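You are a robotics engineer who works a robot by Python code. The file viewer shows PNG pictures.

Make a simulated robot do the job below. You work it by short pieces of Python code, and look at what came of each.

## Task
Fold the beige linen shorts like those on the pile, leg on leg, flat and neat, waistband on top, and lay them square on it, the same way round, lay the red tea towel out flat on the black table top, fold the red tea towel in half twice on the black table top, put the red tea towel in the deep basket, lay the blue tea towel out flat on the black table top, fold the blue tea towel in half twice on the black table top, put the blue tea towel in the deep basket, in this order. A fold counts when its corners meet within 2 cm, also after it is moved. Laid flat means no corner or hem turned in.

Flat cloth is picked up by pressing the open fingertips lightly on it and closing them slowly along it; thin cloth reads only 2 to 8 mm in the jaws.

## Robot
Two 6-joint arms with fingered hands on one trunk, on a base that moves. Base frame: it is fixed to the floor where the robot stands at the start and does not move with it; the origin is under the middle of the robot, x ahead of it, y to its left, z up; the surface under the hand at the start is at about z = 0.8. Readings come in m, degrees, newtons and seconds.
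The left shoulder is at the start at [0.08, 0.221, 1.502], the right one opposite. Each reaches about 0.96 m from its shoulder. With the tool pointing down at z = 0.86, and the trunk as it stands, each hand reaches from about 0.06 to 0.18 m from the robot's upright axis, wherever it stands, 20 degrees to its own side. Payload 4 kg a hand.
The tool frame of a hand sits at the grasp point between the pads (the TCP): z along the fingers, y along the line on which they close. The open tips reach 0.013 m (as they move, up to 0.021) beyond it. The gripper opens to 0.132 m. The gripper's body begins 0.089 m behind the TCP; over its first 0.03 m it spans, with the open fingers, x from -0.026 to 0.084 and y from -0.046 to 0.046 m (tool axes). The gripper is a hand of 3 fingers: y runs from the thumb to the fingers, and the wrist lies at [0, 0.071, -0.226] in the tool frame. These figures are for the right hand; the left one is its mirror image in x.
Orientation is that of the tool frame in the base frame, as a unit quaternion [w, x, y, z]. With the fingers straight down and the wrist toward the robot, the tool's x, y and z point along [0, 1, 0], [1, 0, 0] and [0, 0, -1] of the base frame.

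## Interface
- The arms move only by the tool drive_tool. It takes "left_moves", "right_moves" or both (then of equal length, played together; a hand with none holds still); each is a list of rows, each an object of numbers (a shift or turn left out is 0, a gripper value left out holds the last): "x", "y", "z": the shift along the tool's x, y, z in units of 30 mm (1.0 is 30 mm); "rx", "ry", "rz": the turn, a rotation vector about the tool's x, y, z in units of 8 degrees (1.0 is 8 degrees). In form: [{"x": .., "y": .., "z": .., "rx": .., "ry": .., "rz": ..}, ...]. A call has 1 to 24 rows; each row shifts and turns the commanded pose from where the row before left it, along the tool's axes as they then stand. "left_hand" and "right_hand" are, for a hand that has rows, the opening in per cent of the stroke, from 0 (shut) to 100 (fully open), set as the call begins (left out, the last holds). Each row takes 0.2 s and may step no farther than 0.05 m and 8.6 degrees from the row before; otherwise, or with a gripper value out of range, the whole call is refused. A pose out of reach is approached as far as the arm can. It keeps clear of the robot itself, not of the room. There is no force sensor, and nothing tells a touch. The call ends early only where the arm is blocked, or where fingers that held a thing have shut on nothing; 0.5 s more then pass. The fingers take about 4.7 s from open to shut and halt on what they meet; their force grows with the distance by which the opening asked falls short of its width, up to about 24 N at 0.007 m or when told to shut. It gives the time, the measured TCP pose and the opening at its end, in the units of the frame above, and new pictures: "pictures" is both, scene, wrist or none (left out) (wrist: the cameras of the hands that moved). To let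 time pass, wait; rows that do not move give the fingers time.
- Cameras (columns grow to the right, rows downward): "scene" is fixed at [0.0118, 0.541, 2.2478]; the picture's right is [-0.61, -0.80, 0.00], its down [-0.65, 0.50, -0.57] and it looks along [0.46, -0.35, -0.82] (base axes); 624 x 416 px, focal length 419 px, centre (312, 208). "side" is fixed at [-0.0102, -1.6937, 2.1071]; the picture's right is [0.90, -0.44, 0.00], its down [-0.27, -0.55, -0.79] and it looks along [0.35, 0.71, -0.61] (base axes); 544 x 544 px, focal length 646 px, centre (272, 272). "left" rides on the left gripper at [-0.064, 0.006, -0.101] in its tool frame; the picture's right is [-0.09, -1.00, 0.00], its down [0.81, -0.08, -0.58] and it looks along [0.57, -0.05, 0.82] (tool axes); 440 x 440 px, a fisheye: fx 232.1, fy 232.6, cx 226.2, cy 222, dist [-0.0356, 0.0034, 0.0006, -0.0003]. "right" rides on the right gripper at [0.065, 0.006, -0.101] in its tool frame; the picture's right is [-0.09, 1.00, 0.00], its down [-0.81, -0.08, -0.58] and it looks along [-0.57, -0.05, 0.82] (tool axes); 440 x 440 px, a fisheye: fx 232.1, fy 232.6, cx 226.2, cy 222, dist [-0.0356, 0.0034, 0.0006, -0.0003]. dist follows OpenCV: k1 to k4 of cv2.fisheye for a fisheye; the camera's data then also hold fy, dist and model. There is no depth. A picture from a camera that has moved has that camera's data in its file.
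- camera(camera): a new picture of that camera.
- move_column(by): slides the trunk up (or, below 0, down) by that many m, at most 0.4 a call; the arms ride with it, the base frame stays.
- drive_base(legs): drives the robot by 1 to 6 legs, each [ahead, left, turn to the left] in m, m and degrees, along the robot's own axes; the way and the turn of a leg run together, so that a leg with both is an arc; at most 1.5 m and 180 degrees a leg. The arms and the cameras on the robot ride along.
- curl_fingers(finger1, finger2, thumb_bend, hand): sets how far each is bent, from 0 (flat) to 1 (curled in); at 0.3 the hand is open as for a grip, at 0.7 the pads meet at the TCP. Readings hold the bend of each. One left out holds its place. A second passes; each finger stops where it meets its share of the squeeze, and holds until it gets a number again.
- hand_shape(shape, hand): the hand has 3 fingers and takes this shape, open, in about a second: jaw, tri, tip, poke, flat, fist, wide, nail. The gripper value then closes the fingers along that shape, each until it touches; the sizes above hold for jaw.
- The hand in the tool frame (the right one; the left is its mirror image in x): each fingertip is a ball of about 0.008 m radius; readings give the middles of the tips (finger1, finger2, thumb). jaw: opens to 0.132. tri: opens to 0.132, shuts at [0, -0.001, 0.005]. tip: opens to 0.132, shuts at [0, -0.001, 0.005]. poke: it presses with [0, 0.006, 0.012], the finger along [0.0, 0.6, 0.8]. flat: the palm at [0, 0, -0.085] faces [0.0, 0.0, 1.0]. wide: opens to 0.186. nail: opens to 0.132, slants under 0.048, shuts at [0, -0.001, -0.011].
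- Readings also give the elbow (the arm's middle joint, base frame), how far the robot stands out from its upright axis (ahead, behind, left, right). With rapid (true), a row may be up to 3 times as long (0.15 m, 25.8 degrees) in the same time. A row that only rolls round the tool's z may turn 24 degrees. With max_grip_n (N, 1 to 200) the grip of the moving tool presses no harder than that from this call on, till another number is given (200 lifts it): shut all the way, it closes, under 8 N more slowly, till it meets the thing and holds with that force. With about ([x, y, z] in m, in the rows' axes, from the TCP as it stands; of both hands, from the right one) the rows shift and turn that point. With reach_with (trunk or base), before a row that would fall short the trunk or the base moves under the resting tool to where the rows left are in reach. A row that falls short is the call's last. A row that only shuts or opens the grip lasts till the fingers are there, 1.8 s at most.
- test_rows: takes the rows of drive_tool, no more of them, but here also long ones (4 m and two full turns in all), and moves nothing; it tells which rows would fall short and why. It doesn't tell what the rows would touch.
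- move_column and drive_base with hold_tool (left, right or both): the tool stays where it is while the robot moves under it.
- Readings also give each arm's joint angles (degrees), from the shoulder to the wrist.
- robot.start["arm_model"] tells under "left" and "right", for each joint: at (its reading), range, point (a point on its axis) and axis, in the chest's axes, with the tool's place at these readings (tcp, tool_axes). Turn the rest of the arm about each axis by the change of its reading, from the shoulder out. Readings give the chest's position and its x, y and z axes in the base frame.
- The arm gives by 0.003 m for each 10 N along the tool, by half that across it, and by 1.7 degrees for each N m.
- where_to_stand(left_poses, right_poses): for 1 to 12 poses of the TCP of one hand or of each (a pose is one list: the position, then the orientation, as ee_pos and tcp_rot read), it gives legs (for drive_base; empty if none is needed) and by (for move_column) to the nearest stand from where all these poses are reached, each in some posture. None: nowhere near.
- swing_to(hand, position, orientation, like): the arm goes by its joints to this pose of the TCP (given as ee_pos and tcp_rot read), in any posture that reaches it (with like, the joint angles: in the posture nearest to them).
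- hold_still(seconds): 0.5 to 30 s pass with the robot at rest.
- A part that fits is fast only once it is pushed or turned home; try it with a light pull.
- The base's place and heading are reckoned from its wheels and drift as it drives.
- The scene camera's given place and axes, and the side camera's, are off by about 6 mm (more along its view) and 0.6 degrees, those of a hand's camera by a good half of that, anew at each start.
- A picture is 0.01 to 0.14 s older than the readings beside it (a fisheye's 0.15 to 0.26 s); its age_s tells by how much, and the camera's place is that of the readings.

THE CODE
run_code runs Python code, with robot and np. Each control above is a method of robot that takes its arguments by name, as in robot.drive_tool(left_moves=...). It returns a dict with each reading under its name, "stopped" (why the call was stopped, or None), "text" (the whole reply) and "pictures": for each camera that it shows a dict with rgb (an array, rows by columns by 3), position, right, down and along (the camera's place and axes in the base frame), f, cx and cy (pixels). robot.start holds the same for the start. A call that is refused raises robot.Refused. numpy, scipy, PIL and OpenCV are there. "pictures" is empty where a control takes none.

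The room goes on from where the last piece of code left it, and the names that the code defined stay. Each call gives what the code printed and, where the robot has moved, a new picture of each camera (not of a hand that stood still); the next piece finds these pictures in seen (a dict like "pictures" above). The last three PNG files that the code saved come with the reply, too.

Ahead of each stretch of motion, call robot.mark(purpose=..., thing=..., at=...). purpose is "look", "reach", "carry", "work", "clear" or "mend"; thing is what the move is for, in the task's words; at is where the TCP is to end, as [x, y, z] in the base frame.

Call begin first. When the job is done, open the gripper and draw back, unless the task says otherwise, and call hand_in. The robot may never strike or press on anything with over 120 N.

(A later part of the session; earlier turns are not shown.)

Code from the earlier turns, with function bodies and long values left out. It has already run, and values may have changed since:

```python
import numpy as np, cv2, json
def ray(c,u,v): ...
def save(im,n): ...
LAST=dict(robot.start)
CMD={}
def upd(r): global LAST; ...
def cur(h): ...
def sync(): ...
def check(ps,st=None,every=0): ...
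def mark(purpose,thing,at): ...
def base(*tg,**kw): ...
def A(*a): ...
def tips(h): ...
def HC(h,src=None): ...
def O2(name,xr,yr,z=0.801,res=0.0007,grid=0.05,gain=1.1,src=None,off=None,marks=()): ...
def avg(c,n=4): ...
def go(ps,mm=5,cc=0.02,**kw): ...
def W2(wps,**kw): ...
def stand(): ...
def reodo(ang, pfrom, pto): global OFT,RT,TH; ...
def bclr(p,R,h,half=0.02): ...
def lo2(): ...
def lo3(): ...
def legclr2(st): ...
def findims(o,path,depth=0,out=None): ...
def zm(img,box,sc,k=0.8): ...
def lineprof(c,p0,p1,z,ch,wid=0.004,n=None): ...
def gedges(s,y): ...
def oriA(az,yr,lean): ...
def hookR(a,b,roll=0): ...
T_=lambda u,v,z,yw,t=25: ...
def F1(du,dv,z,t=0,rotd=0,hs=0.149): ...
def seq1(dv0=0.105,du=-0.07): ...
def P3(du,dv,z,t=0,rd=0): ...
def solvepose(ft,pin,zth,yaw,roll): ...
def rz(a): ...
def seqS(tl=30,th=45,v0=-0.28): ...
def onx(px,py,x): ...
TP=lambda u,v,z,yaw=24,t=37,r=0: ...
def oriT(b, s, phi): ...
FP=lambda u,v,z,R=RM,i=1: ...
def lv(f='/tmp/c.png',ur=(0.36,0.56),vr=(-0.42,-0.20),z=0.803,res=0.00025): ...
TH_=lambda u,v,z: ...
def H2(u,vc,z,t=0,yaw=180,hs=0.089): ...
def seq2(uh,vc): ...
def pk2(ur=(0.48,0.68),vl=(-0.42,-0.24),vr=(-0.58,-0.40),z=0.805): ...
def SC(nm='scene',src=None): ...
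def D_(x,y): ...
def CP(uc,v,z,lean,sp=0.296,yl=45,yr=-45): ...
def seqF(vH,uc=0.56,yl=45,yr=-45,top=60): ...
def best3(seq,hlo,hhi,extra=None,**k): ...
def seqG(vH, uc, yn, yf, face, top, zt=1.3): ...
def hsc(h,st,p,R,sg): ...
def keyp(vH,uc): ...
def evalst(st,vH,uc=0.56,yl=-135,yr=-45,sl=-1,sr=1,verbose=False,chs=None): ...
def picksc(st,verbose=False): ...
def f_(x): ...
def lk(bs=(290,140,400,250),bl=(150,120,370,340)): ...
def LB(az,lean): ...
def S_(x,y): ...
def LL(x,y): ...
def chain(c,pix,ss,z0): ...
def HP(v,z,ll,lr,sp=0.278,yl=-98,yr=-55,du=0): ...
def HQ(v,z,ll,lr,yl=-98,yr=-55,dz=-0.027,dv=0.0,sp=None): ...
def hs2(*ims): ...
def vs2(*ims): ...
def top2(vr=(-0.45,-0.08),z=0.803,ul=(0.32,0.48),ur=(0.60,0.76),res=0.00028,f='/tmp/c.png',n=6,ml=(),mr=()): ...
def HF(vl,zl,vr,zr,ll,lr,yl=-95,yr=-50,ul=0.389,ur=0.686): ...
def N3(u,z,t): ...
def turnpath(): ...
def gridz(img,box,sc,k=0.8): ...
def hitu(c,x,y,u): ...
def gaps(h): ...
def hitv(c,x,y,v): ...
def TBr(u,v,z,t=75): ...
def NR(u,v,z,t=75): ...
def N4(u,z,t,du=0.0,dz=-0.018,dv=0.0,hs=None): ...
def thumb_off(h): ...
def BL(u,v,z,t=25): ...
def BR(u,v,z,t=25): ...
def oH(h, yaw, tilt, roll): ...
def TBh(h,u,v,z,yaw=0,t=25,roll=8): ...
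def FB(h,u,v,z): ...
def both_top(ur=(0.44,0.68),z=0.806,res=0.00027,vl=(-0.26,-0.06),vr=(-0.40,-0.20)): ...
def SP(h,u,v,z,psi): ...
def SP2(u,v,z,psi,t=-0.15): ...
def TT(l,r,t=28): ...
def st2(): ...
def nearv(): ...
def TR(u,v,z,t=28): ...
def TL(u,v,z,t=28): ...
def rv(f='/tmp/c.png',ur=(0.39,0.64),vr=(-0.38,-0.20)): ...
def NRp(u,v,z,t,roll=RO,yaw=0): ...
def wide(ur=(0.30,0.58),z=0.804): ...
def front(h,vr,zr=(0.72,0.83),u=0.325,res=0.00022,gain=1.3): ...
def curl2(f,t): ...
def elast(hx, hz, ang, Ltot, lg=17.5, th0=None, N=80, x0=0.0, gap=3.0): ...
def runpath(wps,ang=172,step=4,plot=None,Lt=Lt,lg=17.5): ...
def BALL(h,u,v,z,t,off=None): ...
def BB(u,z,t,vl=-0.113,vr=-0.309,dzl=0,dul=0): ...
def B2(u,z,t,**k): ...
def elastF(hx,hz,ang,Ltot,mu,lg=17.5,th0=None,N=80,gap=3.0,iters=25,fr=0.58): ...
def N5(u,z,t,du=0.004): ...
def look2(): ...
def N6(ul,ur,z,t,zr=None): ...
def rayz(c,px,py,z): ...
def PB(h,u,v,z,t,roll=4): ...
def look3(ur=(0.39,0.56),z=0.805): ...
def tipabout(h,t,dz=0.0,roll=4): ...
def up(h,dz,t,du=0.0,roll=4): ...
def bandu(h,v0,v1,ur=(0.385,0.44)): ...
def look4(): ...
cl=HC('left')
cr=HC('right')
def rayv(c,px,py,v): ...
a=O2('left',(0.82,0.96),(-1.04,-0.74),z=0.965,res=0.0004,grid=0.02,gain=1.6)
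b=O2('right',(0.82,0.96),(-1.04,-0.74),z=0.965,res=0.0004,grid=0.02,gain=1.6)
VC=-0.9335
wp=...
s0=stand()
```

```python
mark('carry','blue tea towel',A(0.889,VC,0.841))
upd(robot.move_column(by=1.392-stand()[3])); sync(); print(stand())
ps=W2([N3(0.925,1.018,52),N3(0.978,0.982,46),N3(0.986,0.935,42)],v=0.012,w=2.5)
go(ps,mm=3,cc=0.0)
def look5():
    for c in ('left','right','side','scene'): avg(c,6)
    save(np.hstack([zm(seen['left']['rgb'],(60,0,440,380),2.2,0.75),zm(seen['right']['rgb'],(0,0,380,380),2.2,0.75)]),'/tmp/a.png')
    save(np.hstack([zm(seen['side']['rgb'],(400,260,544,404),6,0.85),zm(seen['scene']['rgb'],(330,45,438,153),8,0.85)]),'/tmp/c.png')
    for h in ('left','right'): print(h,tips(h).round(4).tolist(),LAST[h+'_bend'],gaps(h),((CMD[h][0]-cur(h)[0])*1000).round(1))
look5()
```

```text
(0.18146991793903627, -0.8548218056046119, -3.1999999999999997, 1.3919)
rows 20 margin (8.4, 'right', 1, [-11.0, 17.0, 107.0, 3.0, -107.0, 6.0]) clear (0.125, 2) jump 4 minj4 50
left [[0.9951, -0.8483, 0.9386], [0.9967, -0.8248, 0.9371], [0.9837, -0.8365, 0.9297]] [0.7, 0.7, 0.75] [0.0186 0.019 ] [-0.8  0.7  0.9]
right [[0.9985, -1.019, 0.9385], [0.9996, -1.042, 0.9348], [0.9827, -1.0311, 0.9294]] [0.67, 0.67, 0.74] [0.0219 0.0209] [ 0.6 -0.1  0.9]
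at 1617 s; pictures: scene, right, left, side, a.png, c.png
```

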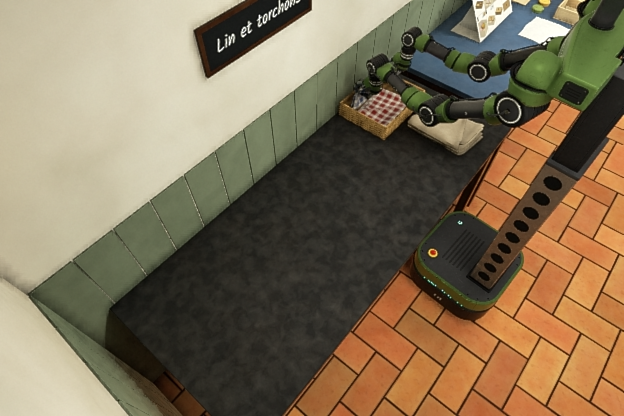

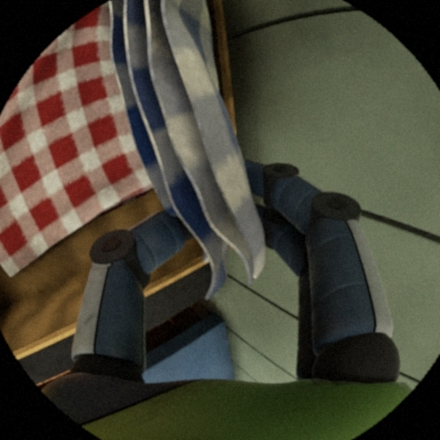

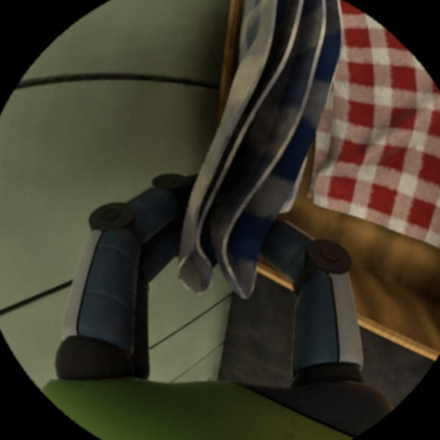

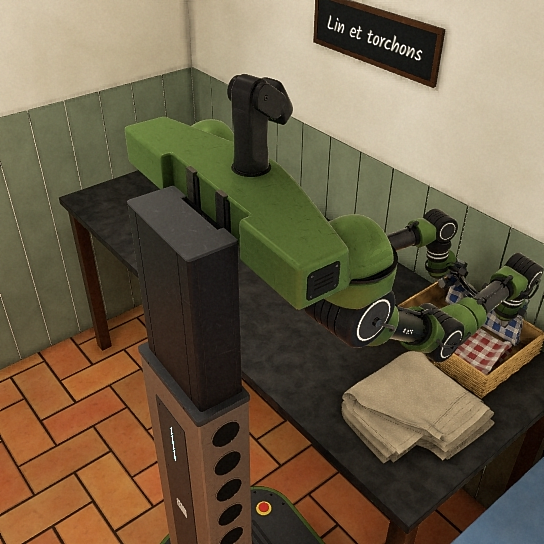

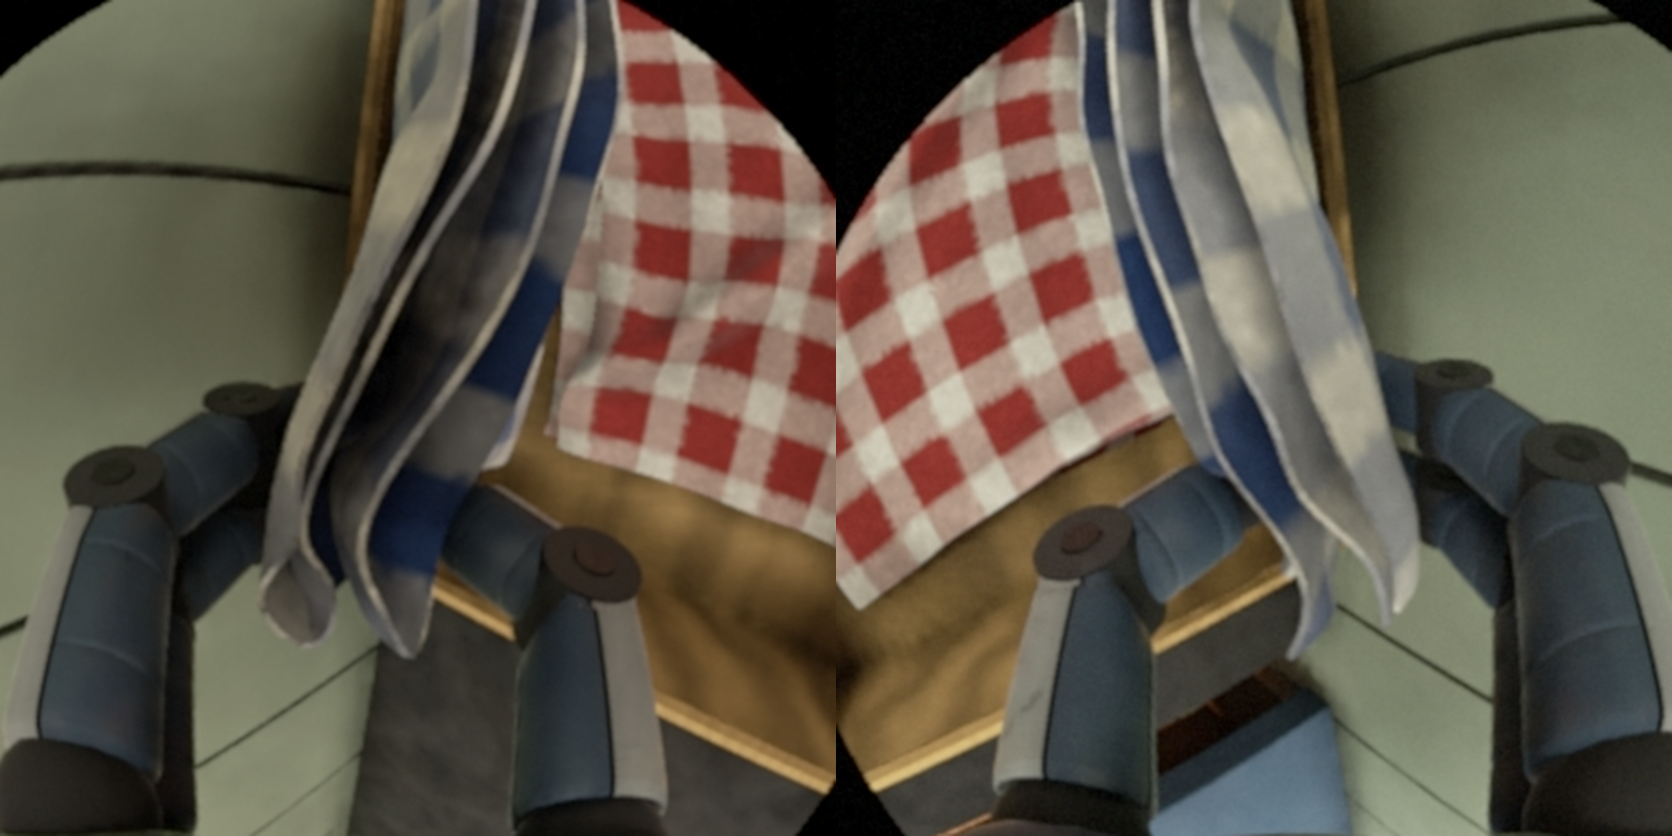

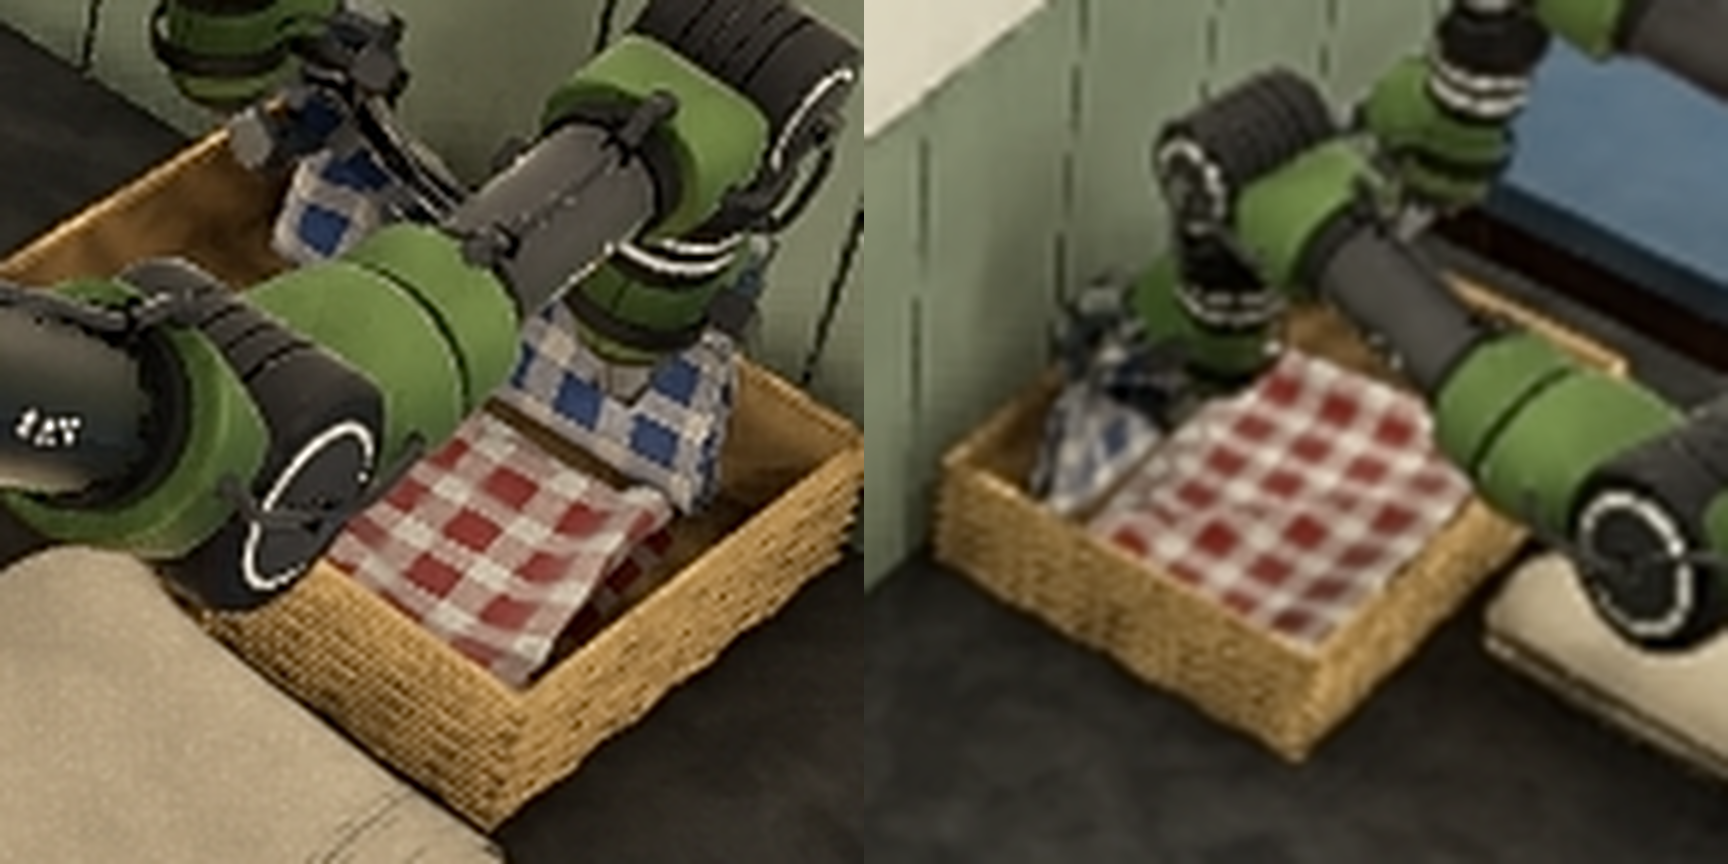

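```python
REDREF={c:dict(seen[c]) for c in ('left','right','side','scene')}
def bview(z=0.812,ur=(0.78,1.04),fn='/tmp/a.png',gain=1.4):
    a=O2('left',ur,(-0.97,-0.76),z=z,res=0.00028,grid=0.01,gain=gain); b=O2('right',ur,(-1.10,-0.89),z=z,res=0.00028,grid=0.01,gain=gain)
    save(hs2(a,b),fn)
bview(); print(HC('left')['position'],HC('right')['position'])
```

```text
[ 0.91817565 -0.88452192  1.01908842] [ 0.91639511 -0.985603    1.02158214]
at 1617 s; pictures: a.png
```

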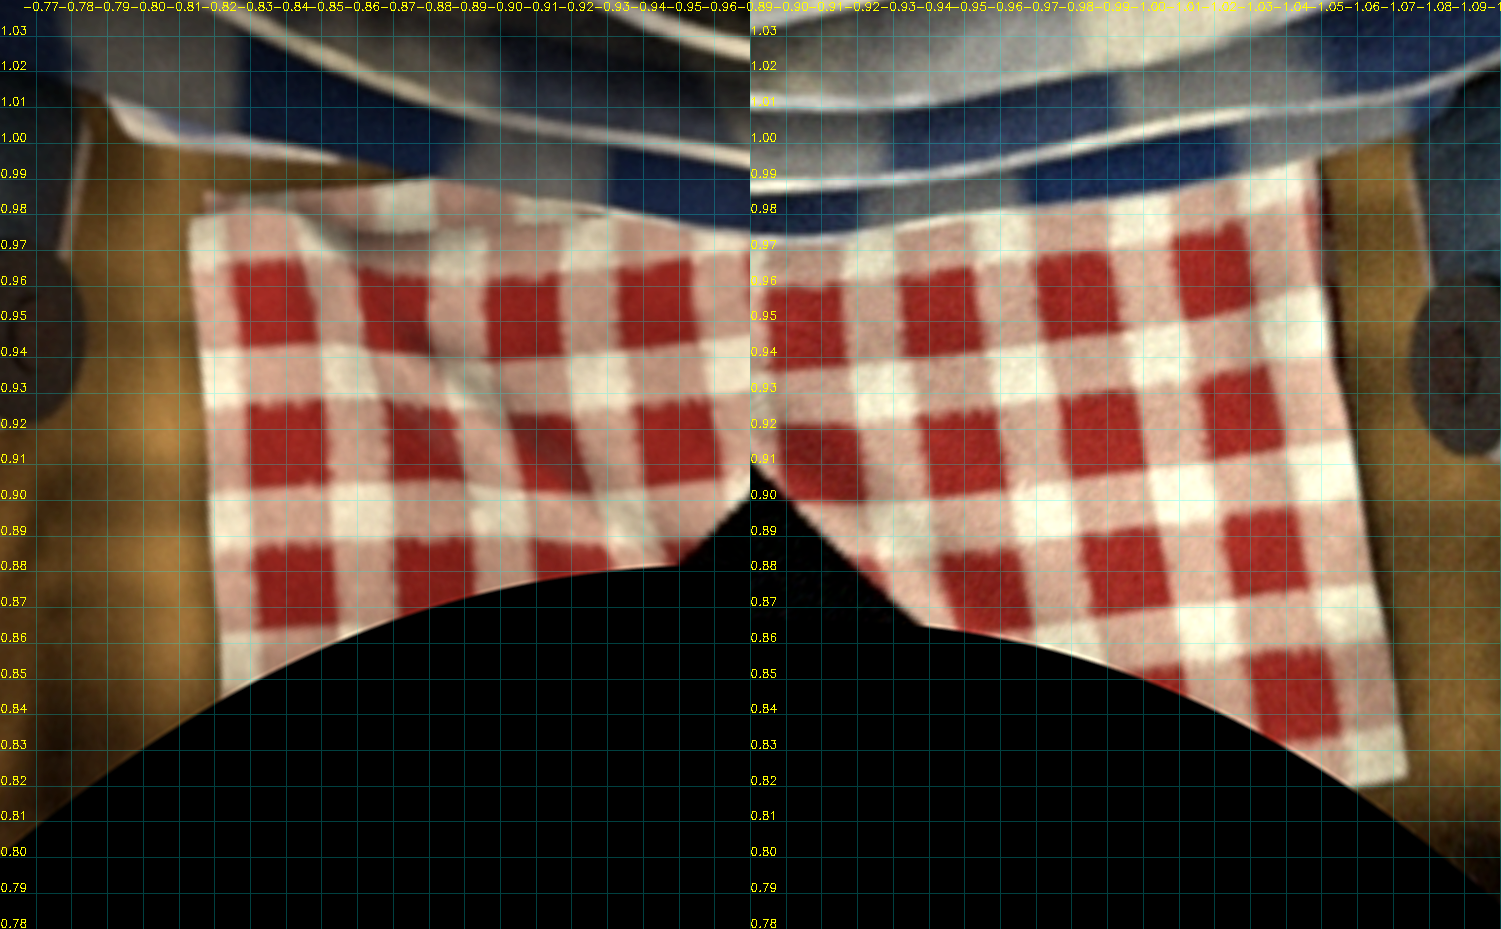

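```python
ps=W2([N3(0.994,0.927,41),N3(0.993,0.913,39.5),N3(0.968,0.901,35),N3(0.942,0.887,30.5),N3(0.921,0.872,26.5)],v=0.007,w=1.5)
go(ps,mm=3,cc=0.0)
look5(); bview(z=0.816,fn='/tmp/b.png')
```

```text
rows 18 margin (14.5, 'right', 17, [-5.0, 45.0, 43.0, 7.0, -101.0, -2.0]) clear (0.126, 0) jump 4 minj4 35
left [[0.9304, -0.8478, 0.8743], [0.9316, -0.8244, 0.8725], [0.9174, -0.8365, 0.8675]] [0.7, 0.7, 0.75] [0.0185 0.0193] [-0.2  0.2 -0.2]
right [[0.9344, -1.0183, 0.8713], [0.9345, -1.0414, 0.8675], [0.9167, -1.0305, 0.8667]] [0.67, 0.67, 0.74] [0.0219 0.0209] [ 0.4 -0.7  1.5]
at 1622 s; pictures: scene, right, left, side, a.png, c.png, b.png
```

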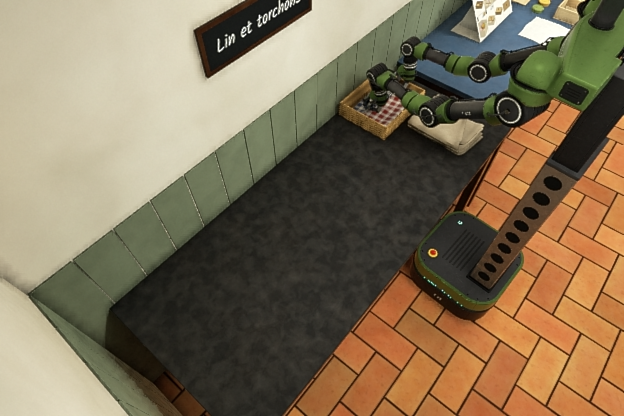

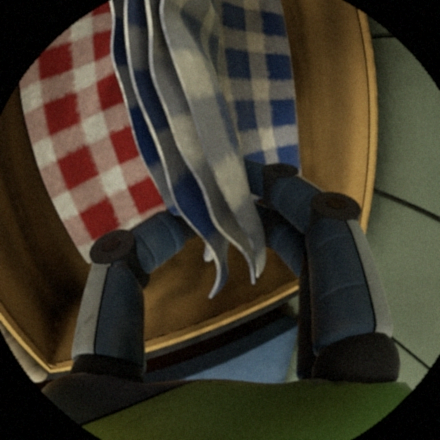

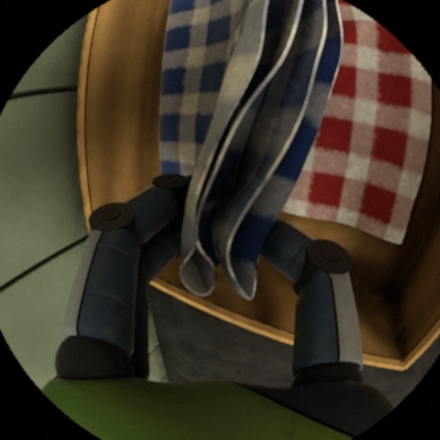

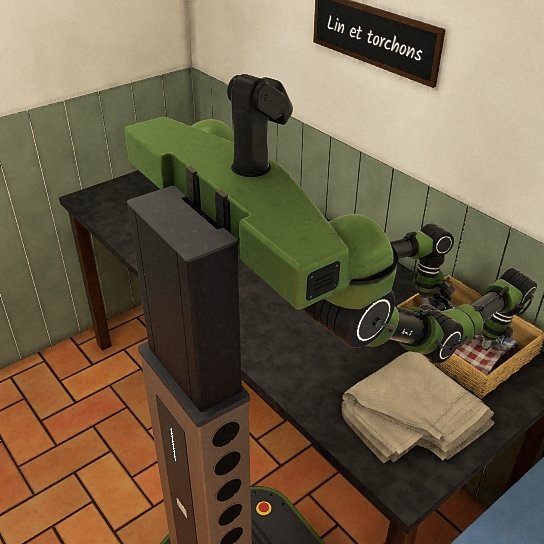

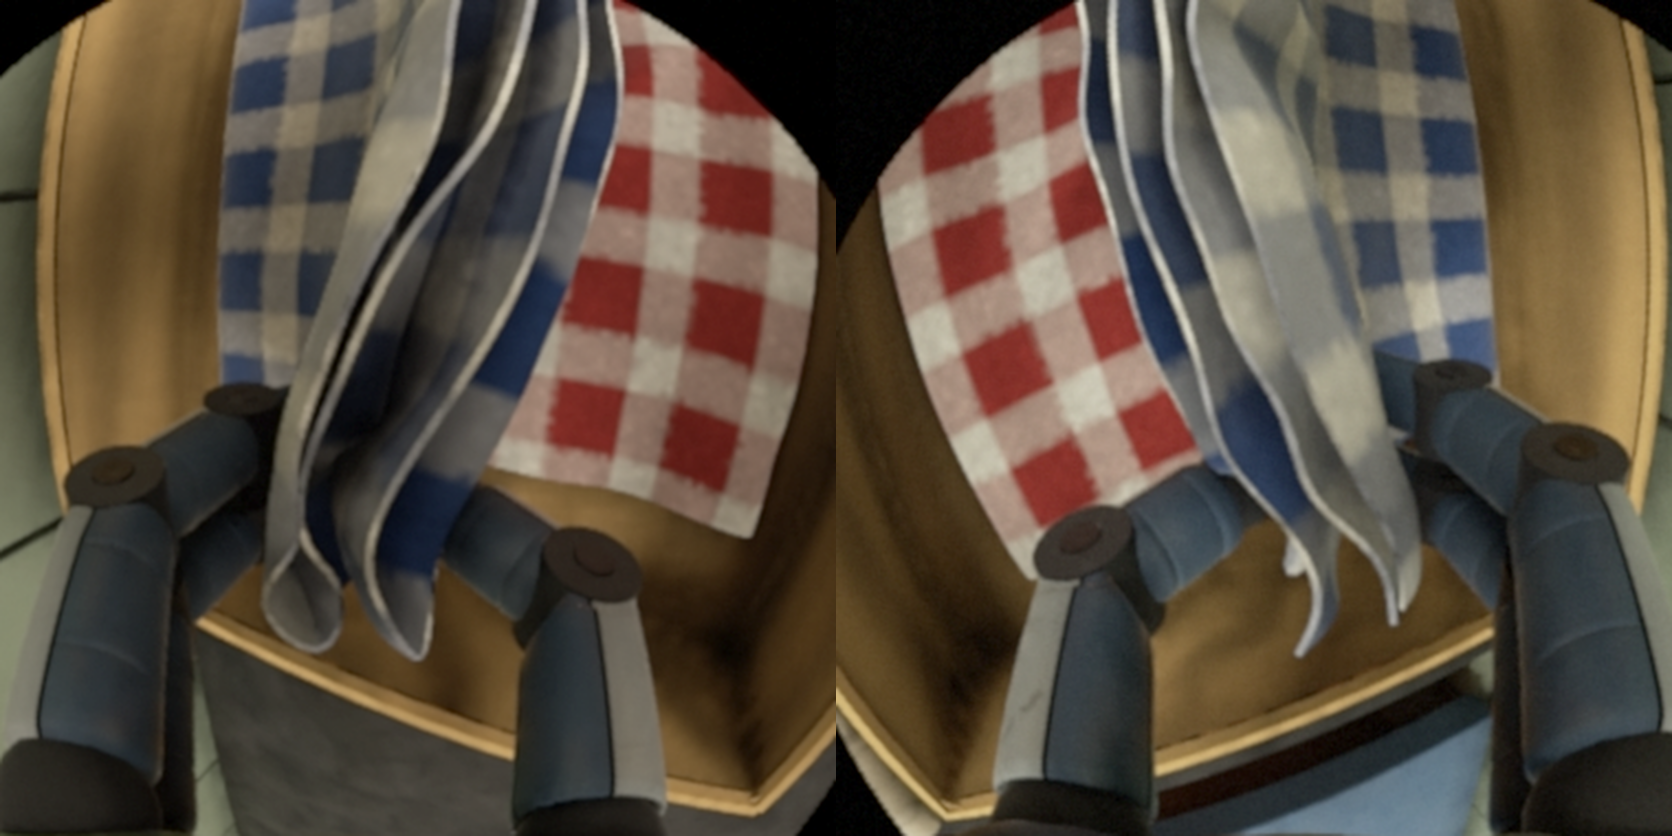

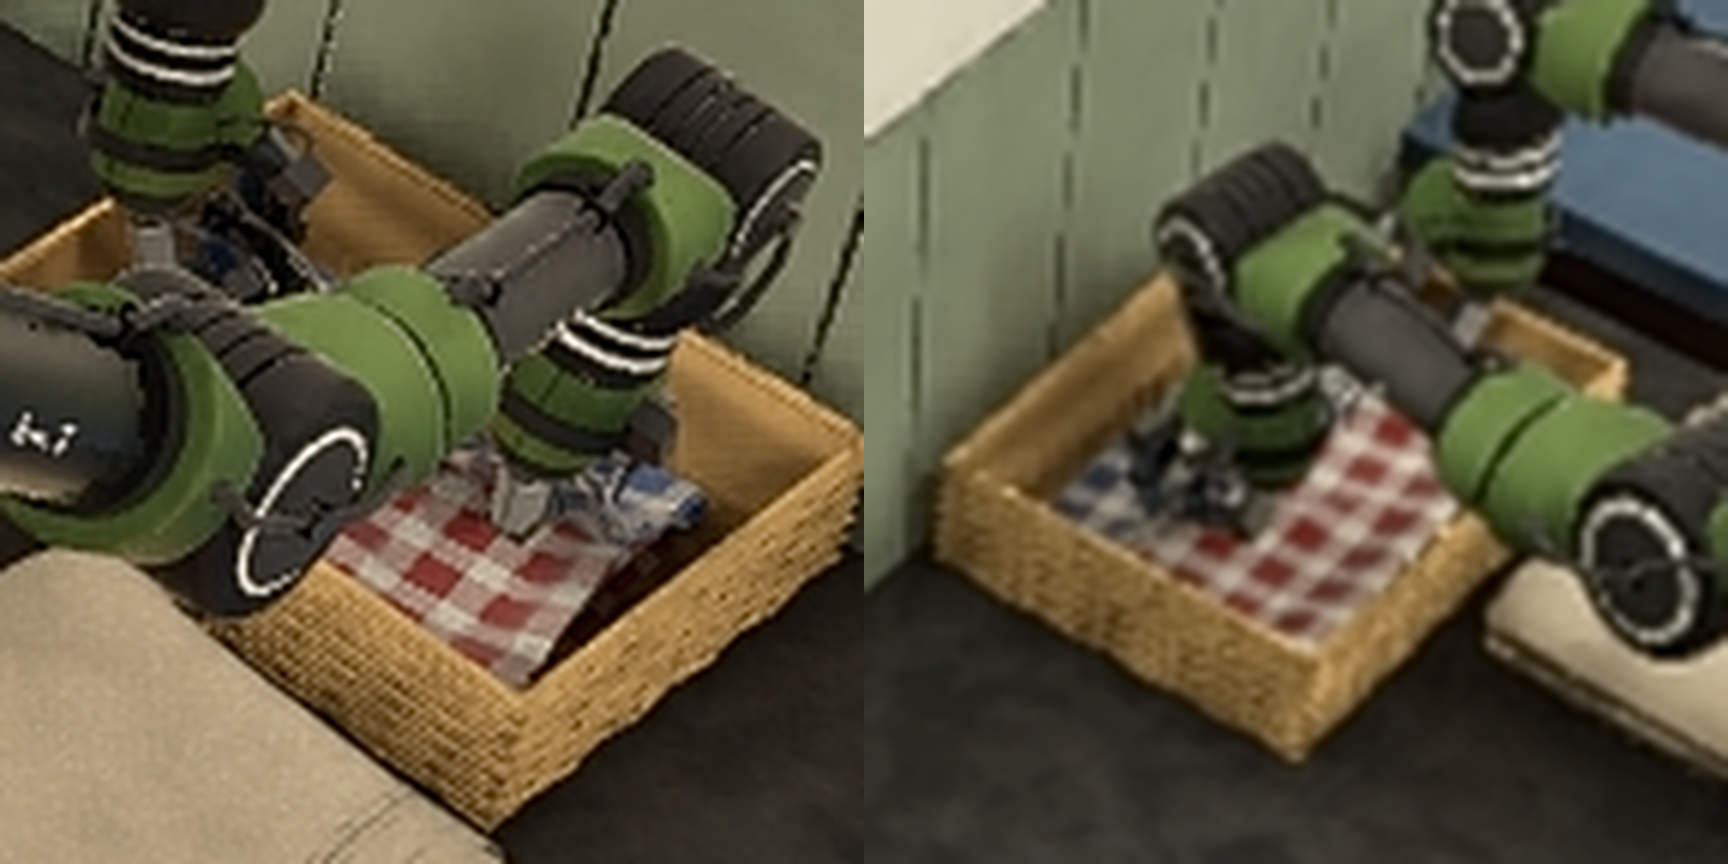

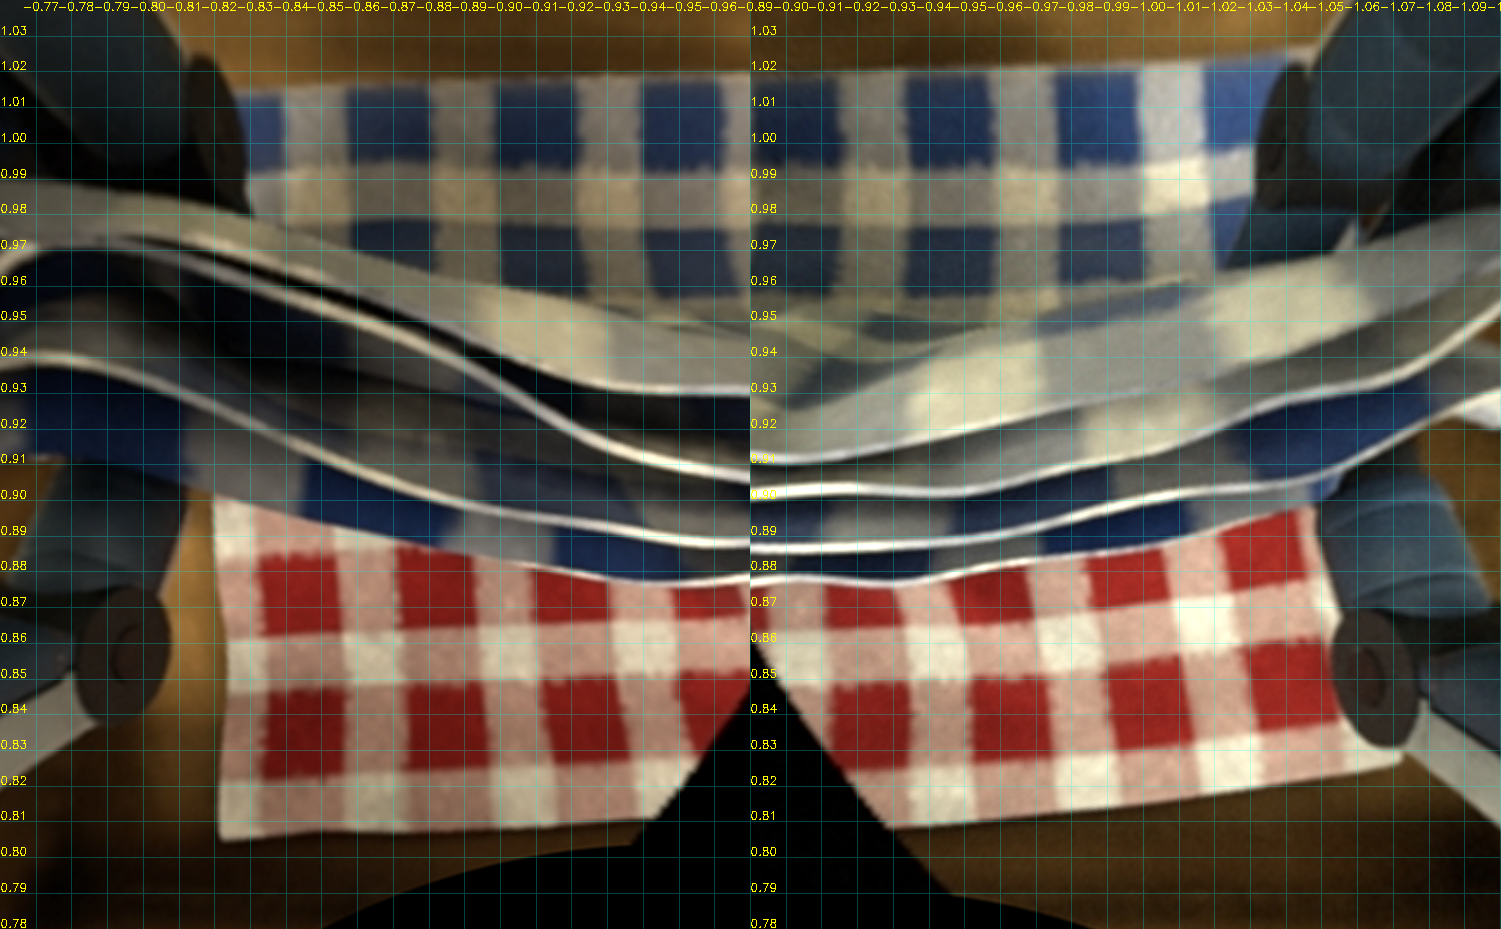

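```python
ps=W2([N3(0.908,0.855,23),N3(0.901,0.838,20)],v=0.006,w=1.5)
go(ps,mm=3,cc=0.0)
look5(); bview(z=0.816,fn='/tmp/b.png')
```

```text
rows 9 margin (12.7, 'right', 8, [-5.0, 50.0, 27.0, 7.0, -97.0, -3.0]) clear (0.126, 0) jump 3 minj4 27
left [[0.9108, -0.848, 0.8384], [0.9117, -0.8246, 0.8365], [0.8971, -0.8368, 0.8332]] [0.7, 0.7, 0.75] [0.0185 0.0193] [-0.4  0.4  0.6]
right [[0.9126, -1.0185, 0.8352], [0.9137, -1.0418, 0.8322], [0.8955, -1.0312, 0.833]] [0.68, 0.67, 0.74] [0.0214 0.0211] [ 0.7 -0.4  1.2]
at 1625 s; pictures: scene, right, left, side, a.png, c.png, b.png
```

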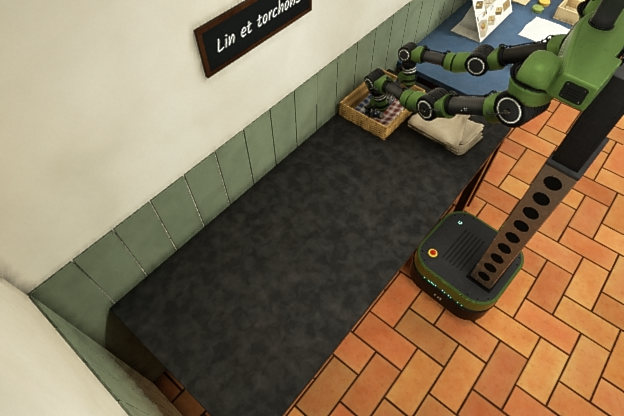

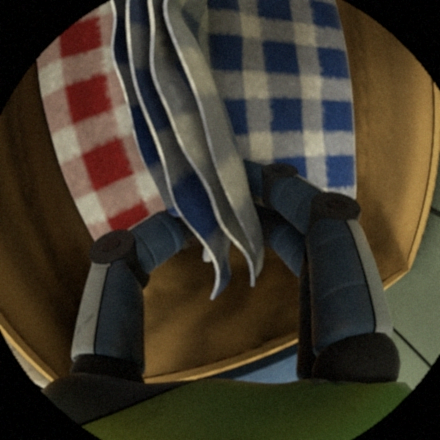

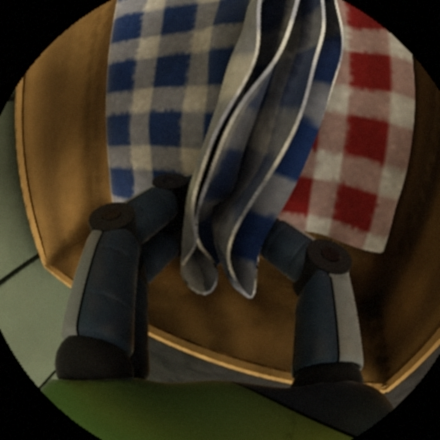

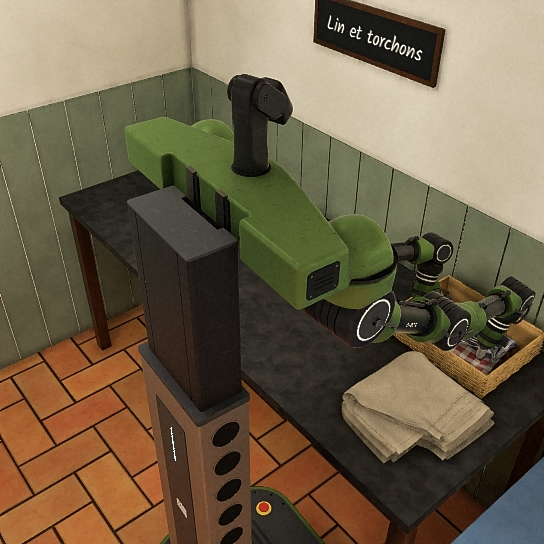

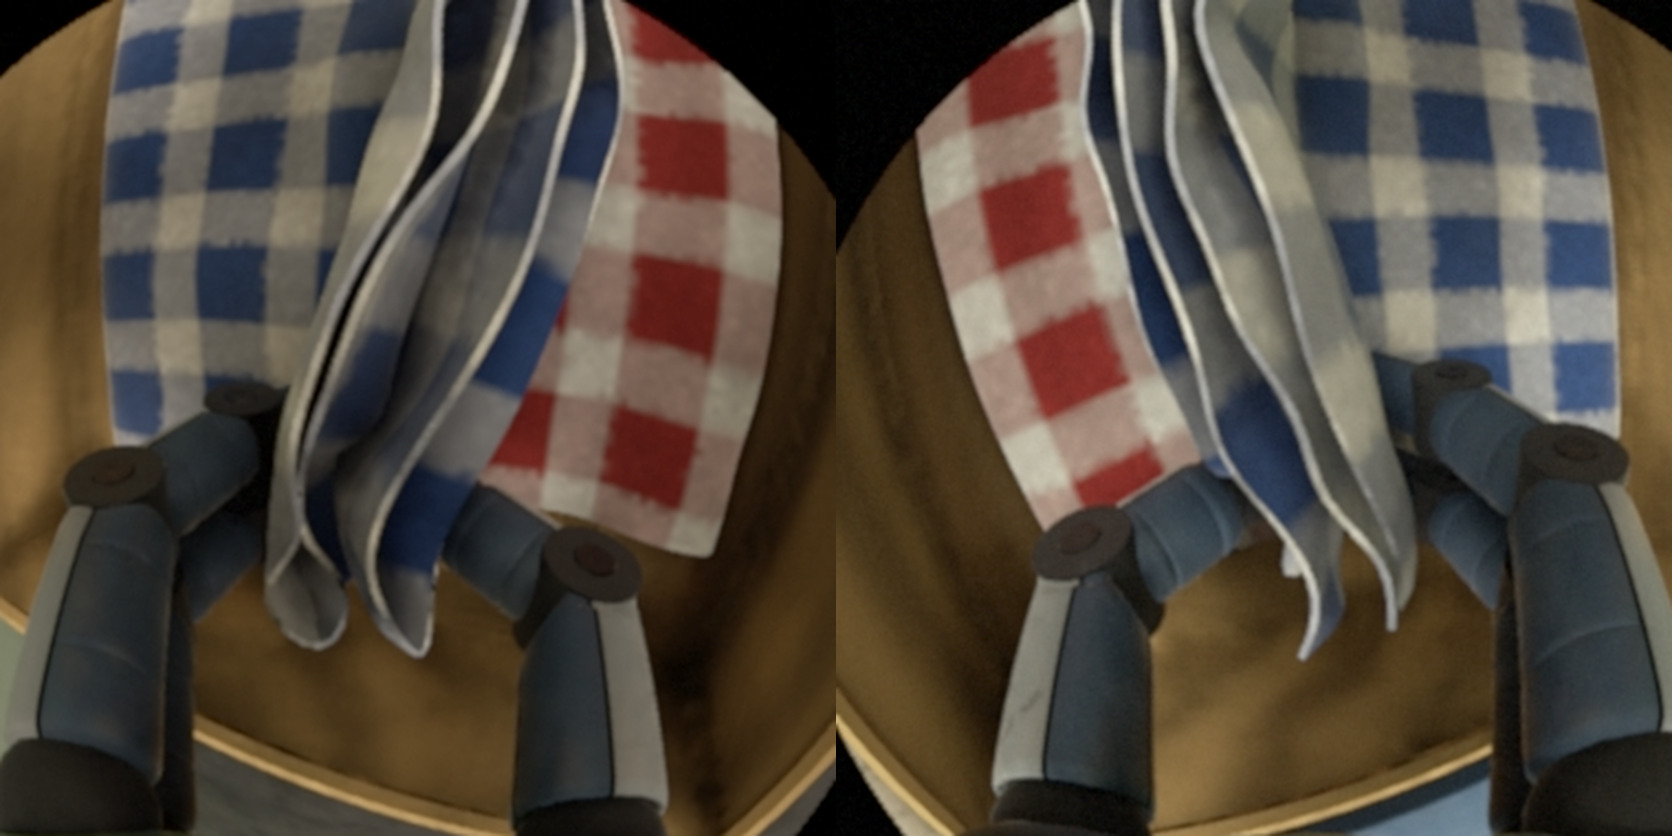

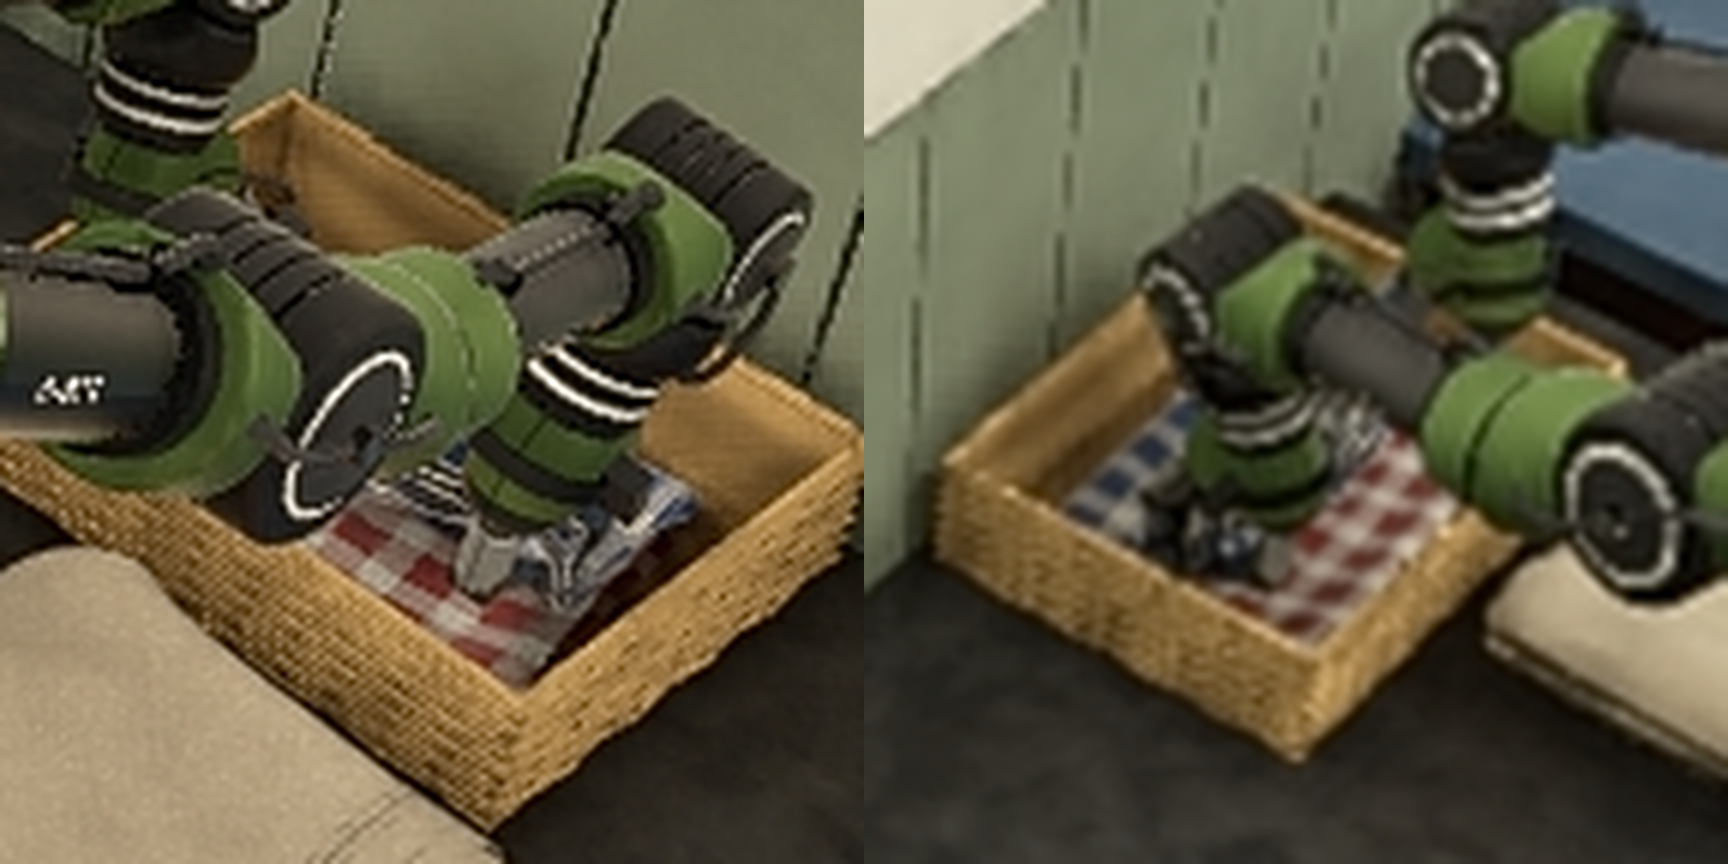

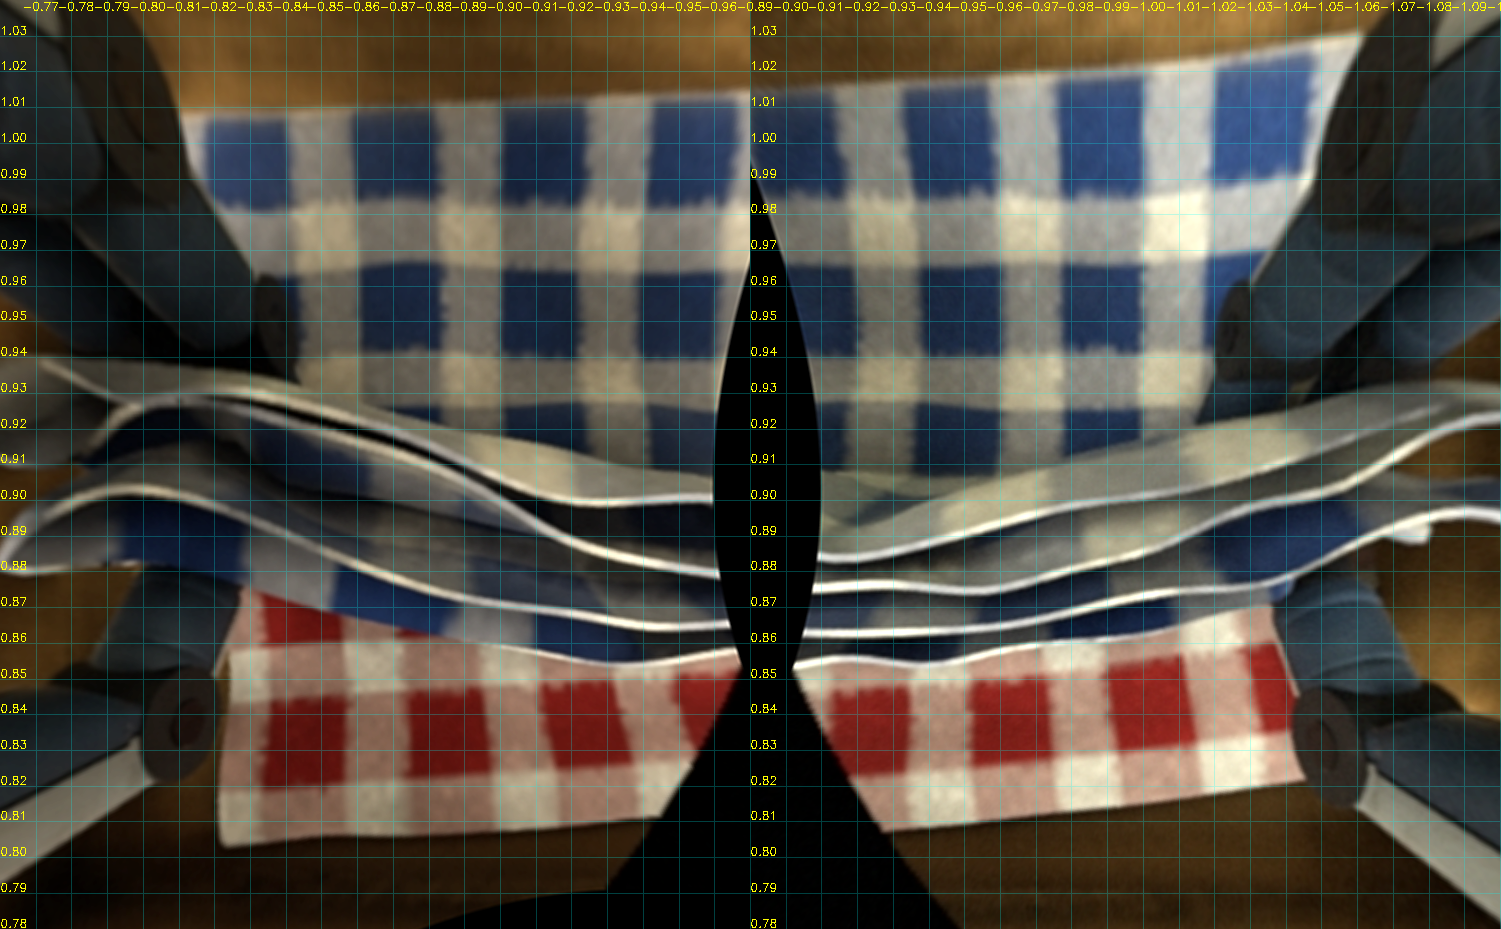

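```python
mark('clear','blue tea towel',A(0.86,VC,0.93))
for h in ('right','left'): upd(robot.curl_fingers(finger1=0.42,finger2=0.42,hand=h))
look5(); bview(z=0.816,fn='/tmp/b.png')
```

```text
left [[0.9478, -0.8486, 0.8483], [0.9481, -0.8244, 0.8447], [0.9005, -0.8351, 0.837]] [0.46, 0.46, 0.76] [0.0504 0.0494] [-0.4  0.4  0.6]
right [[0.9528, -1.018, 0.8527], [0.9536, -1.0427, 0.8488], [0.8999, -1.0309, 0.8367]] [0.42, 0.42, 0.76] [0.0568 0.0563] [ 0.8 -0.7  1. ]
at 1628 s; pictures: scene, right, left, side, a.png, c.png, b.png
```

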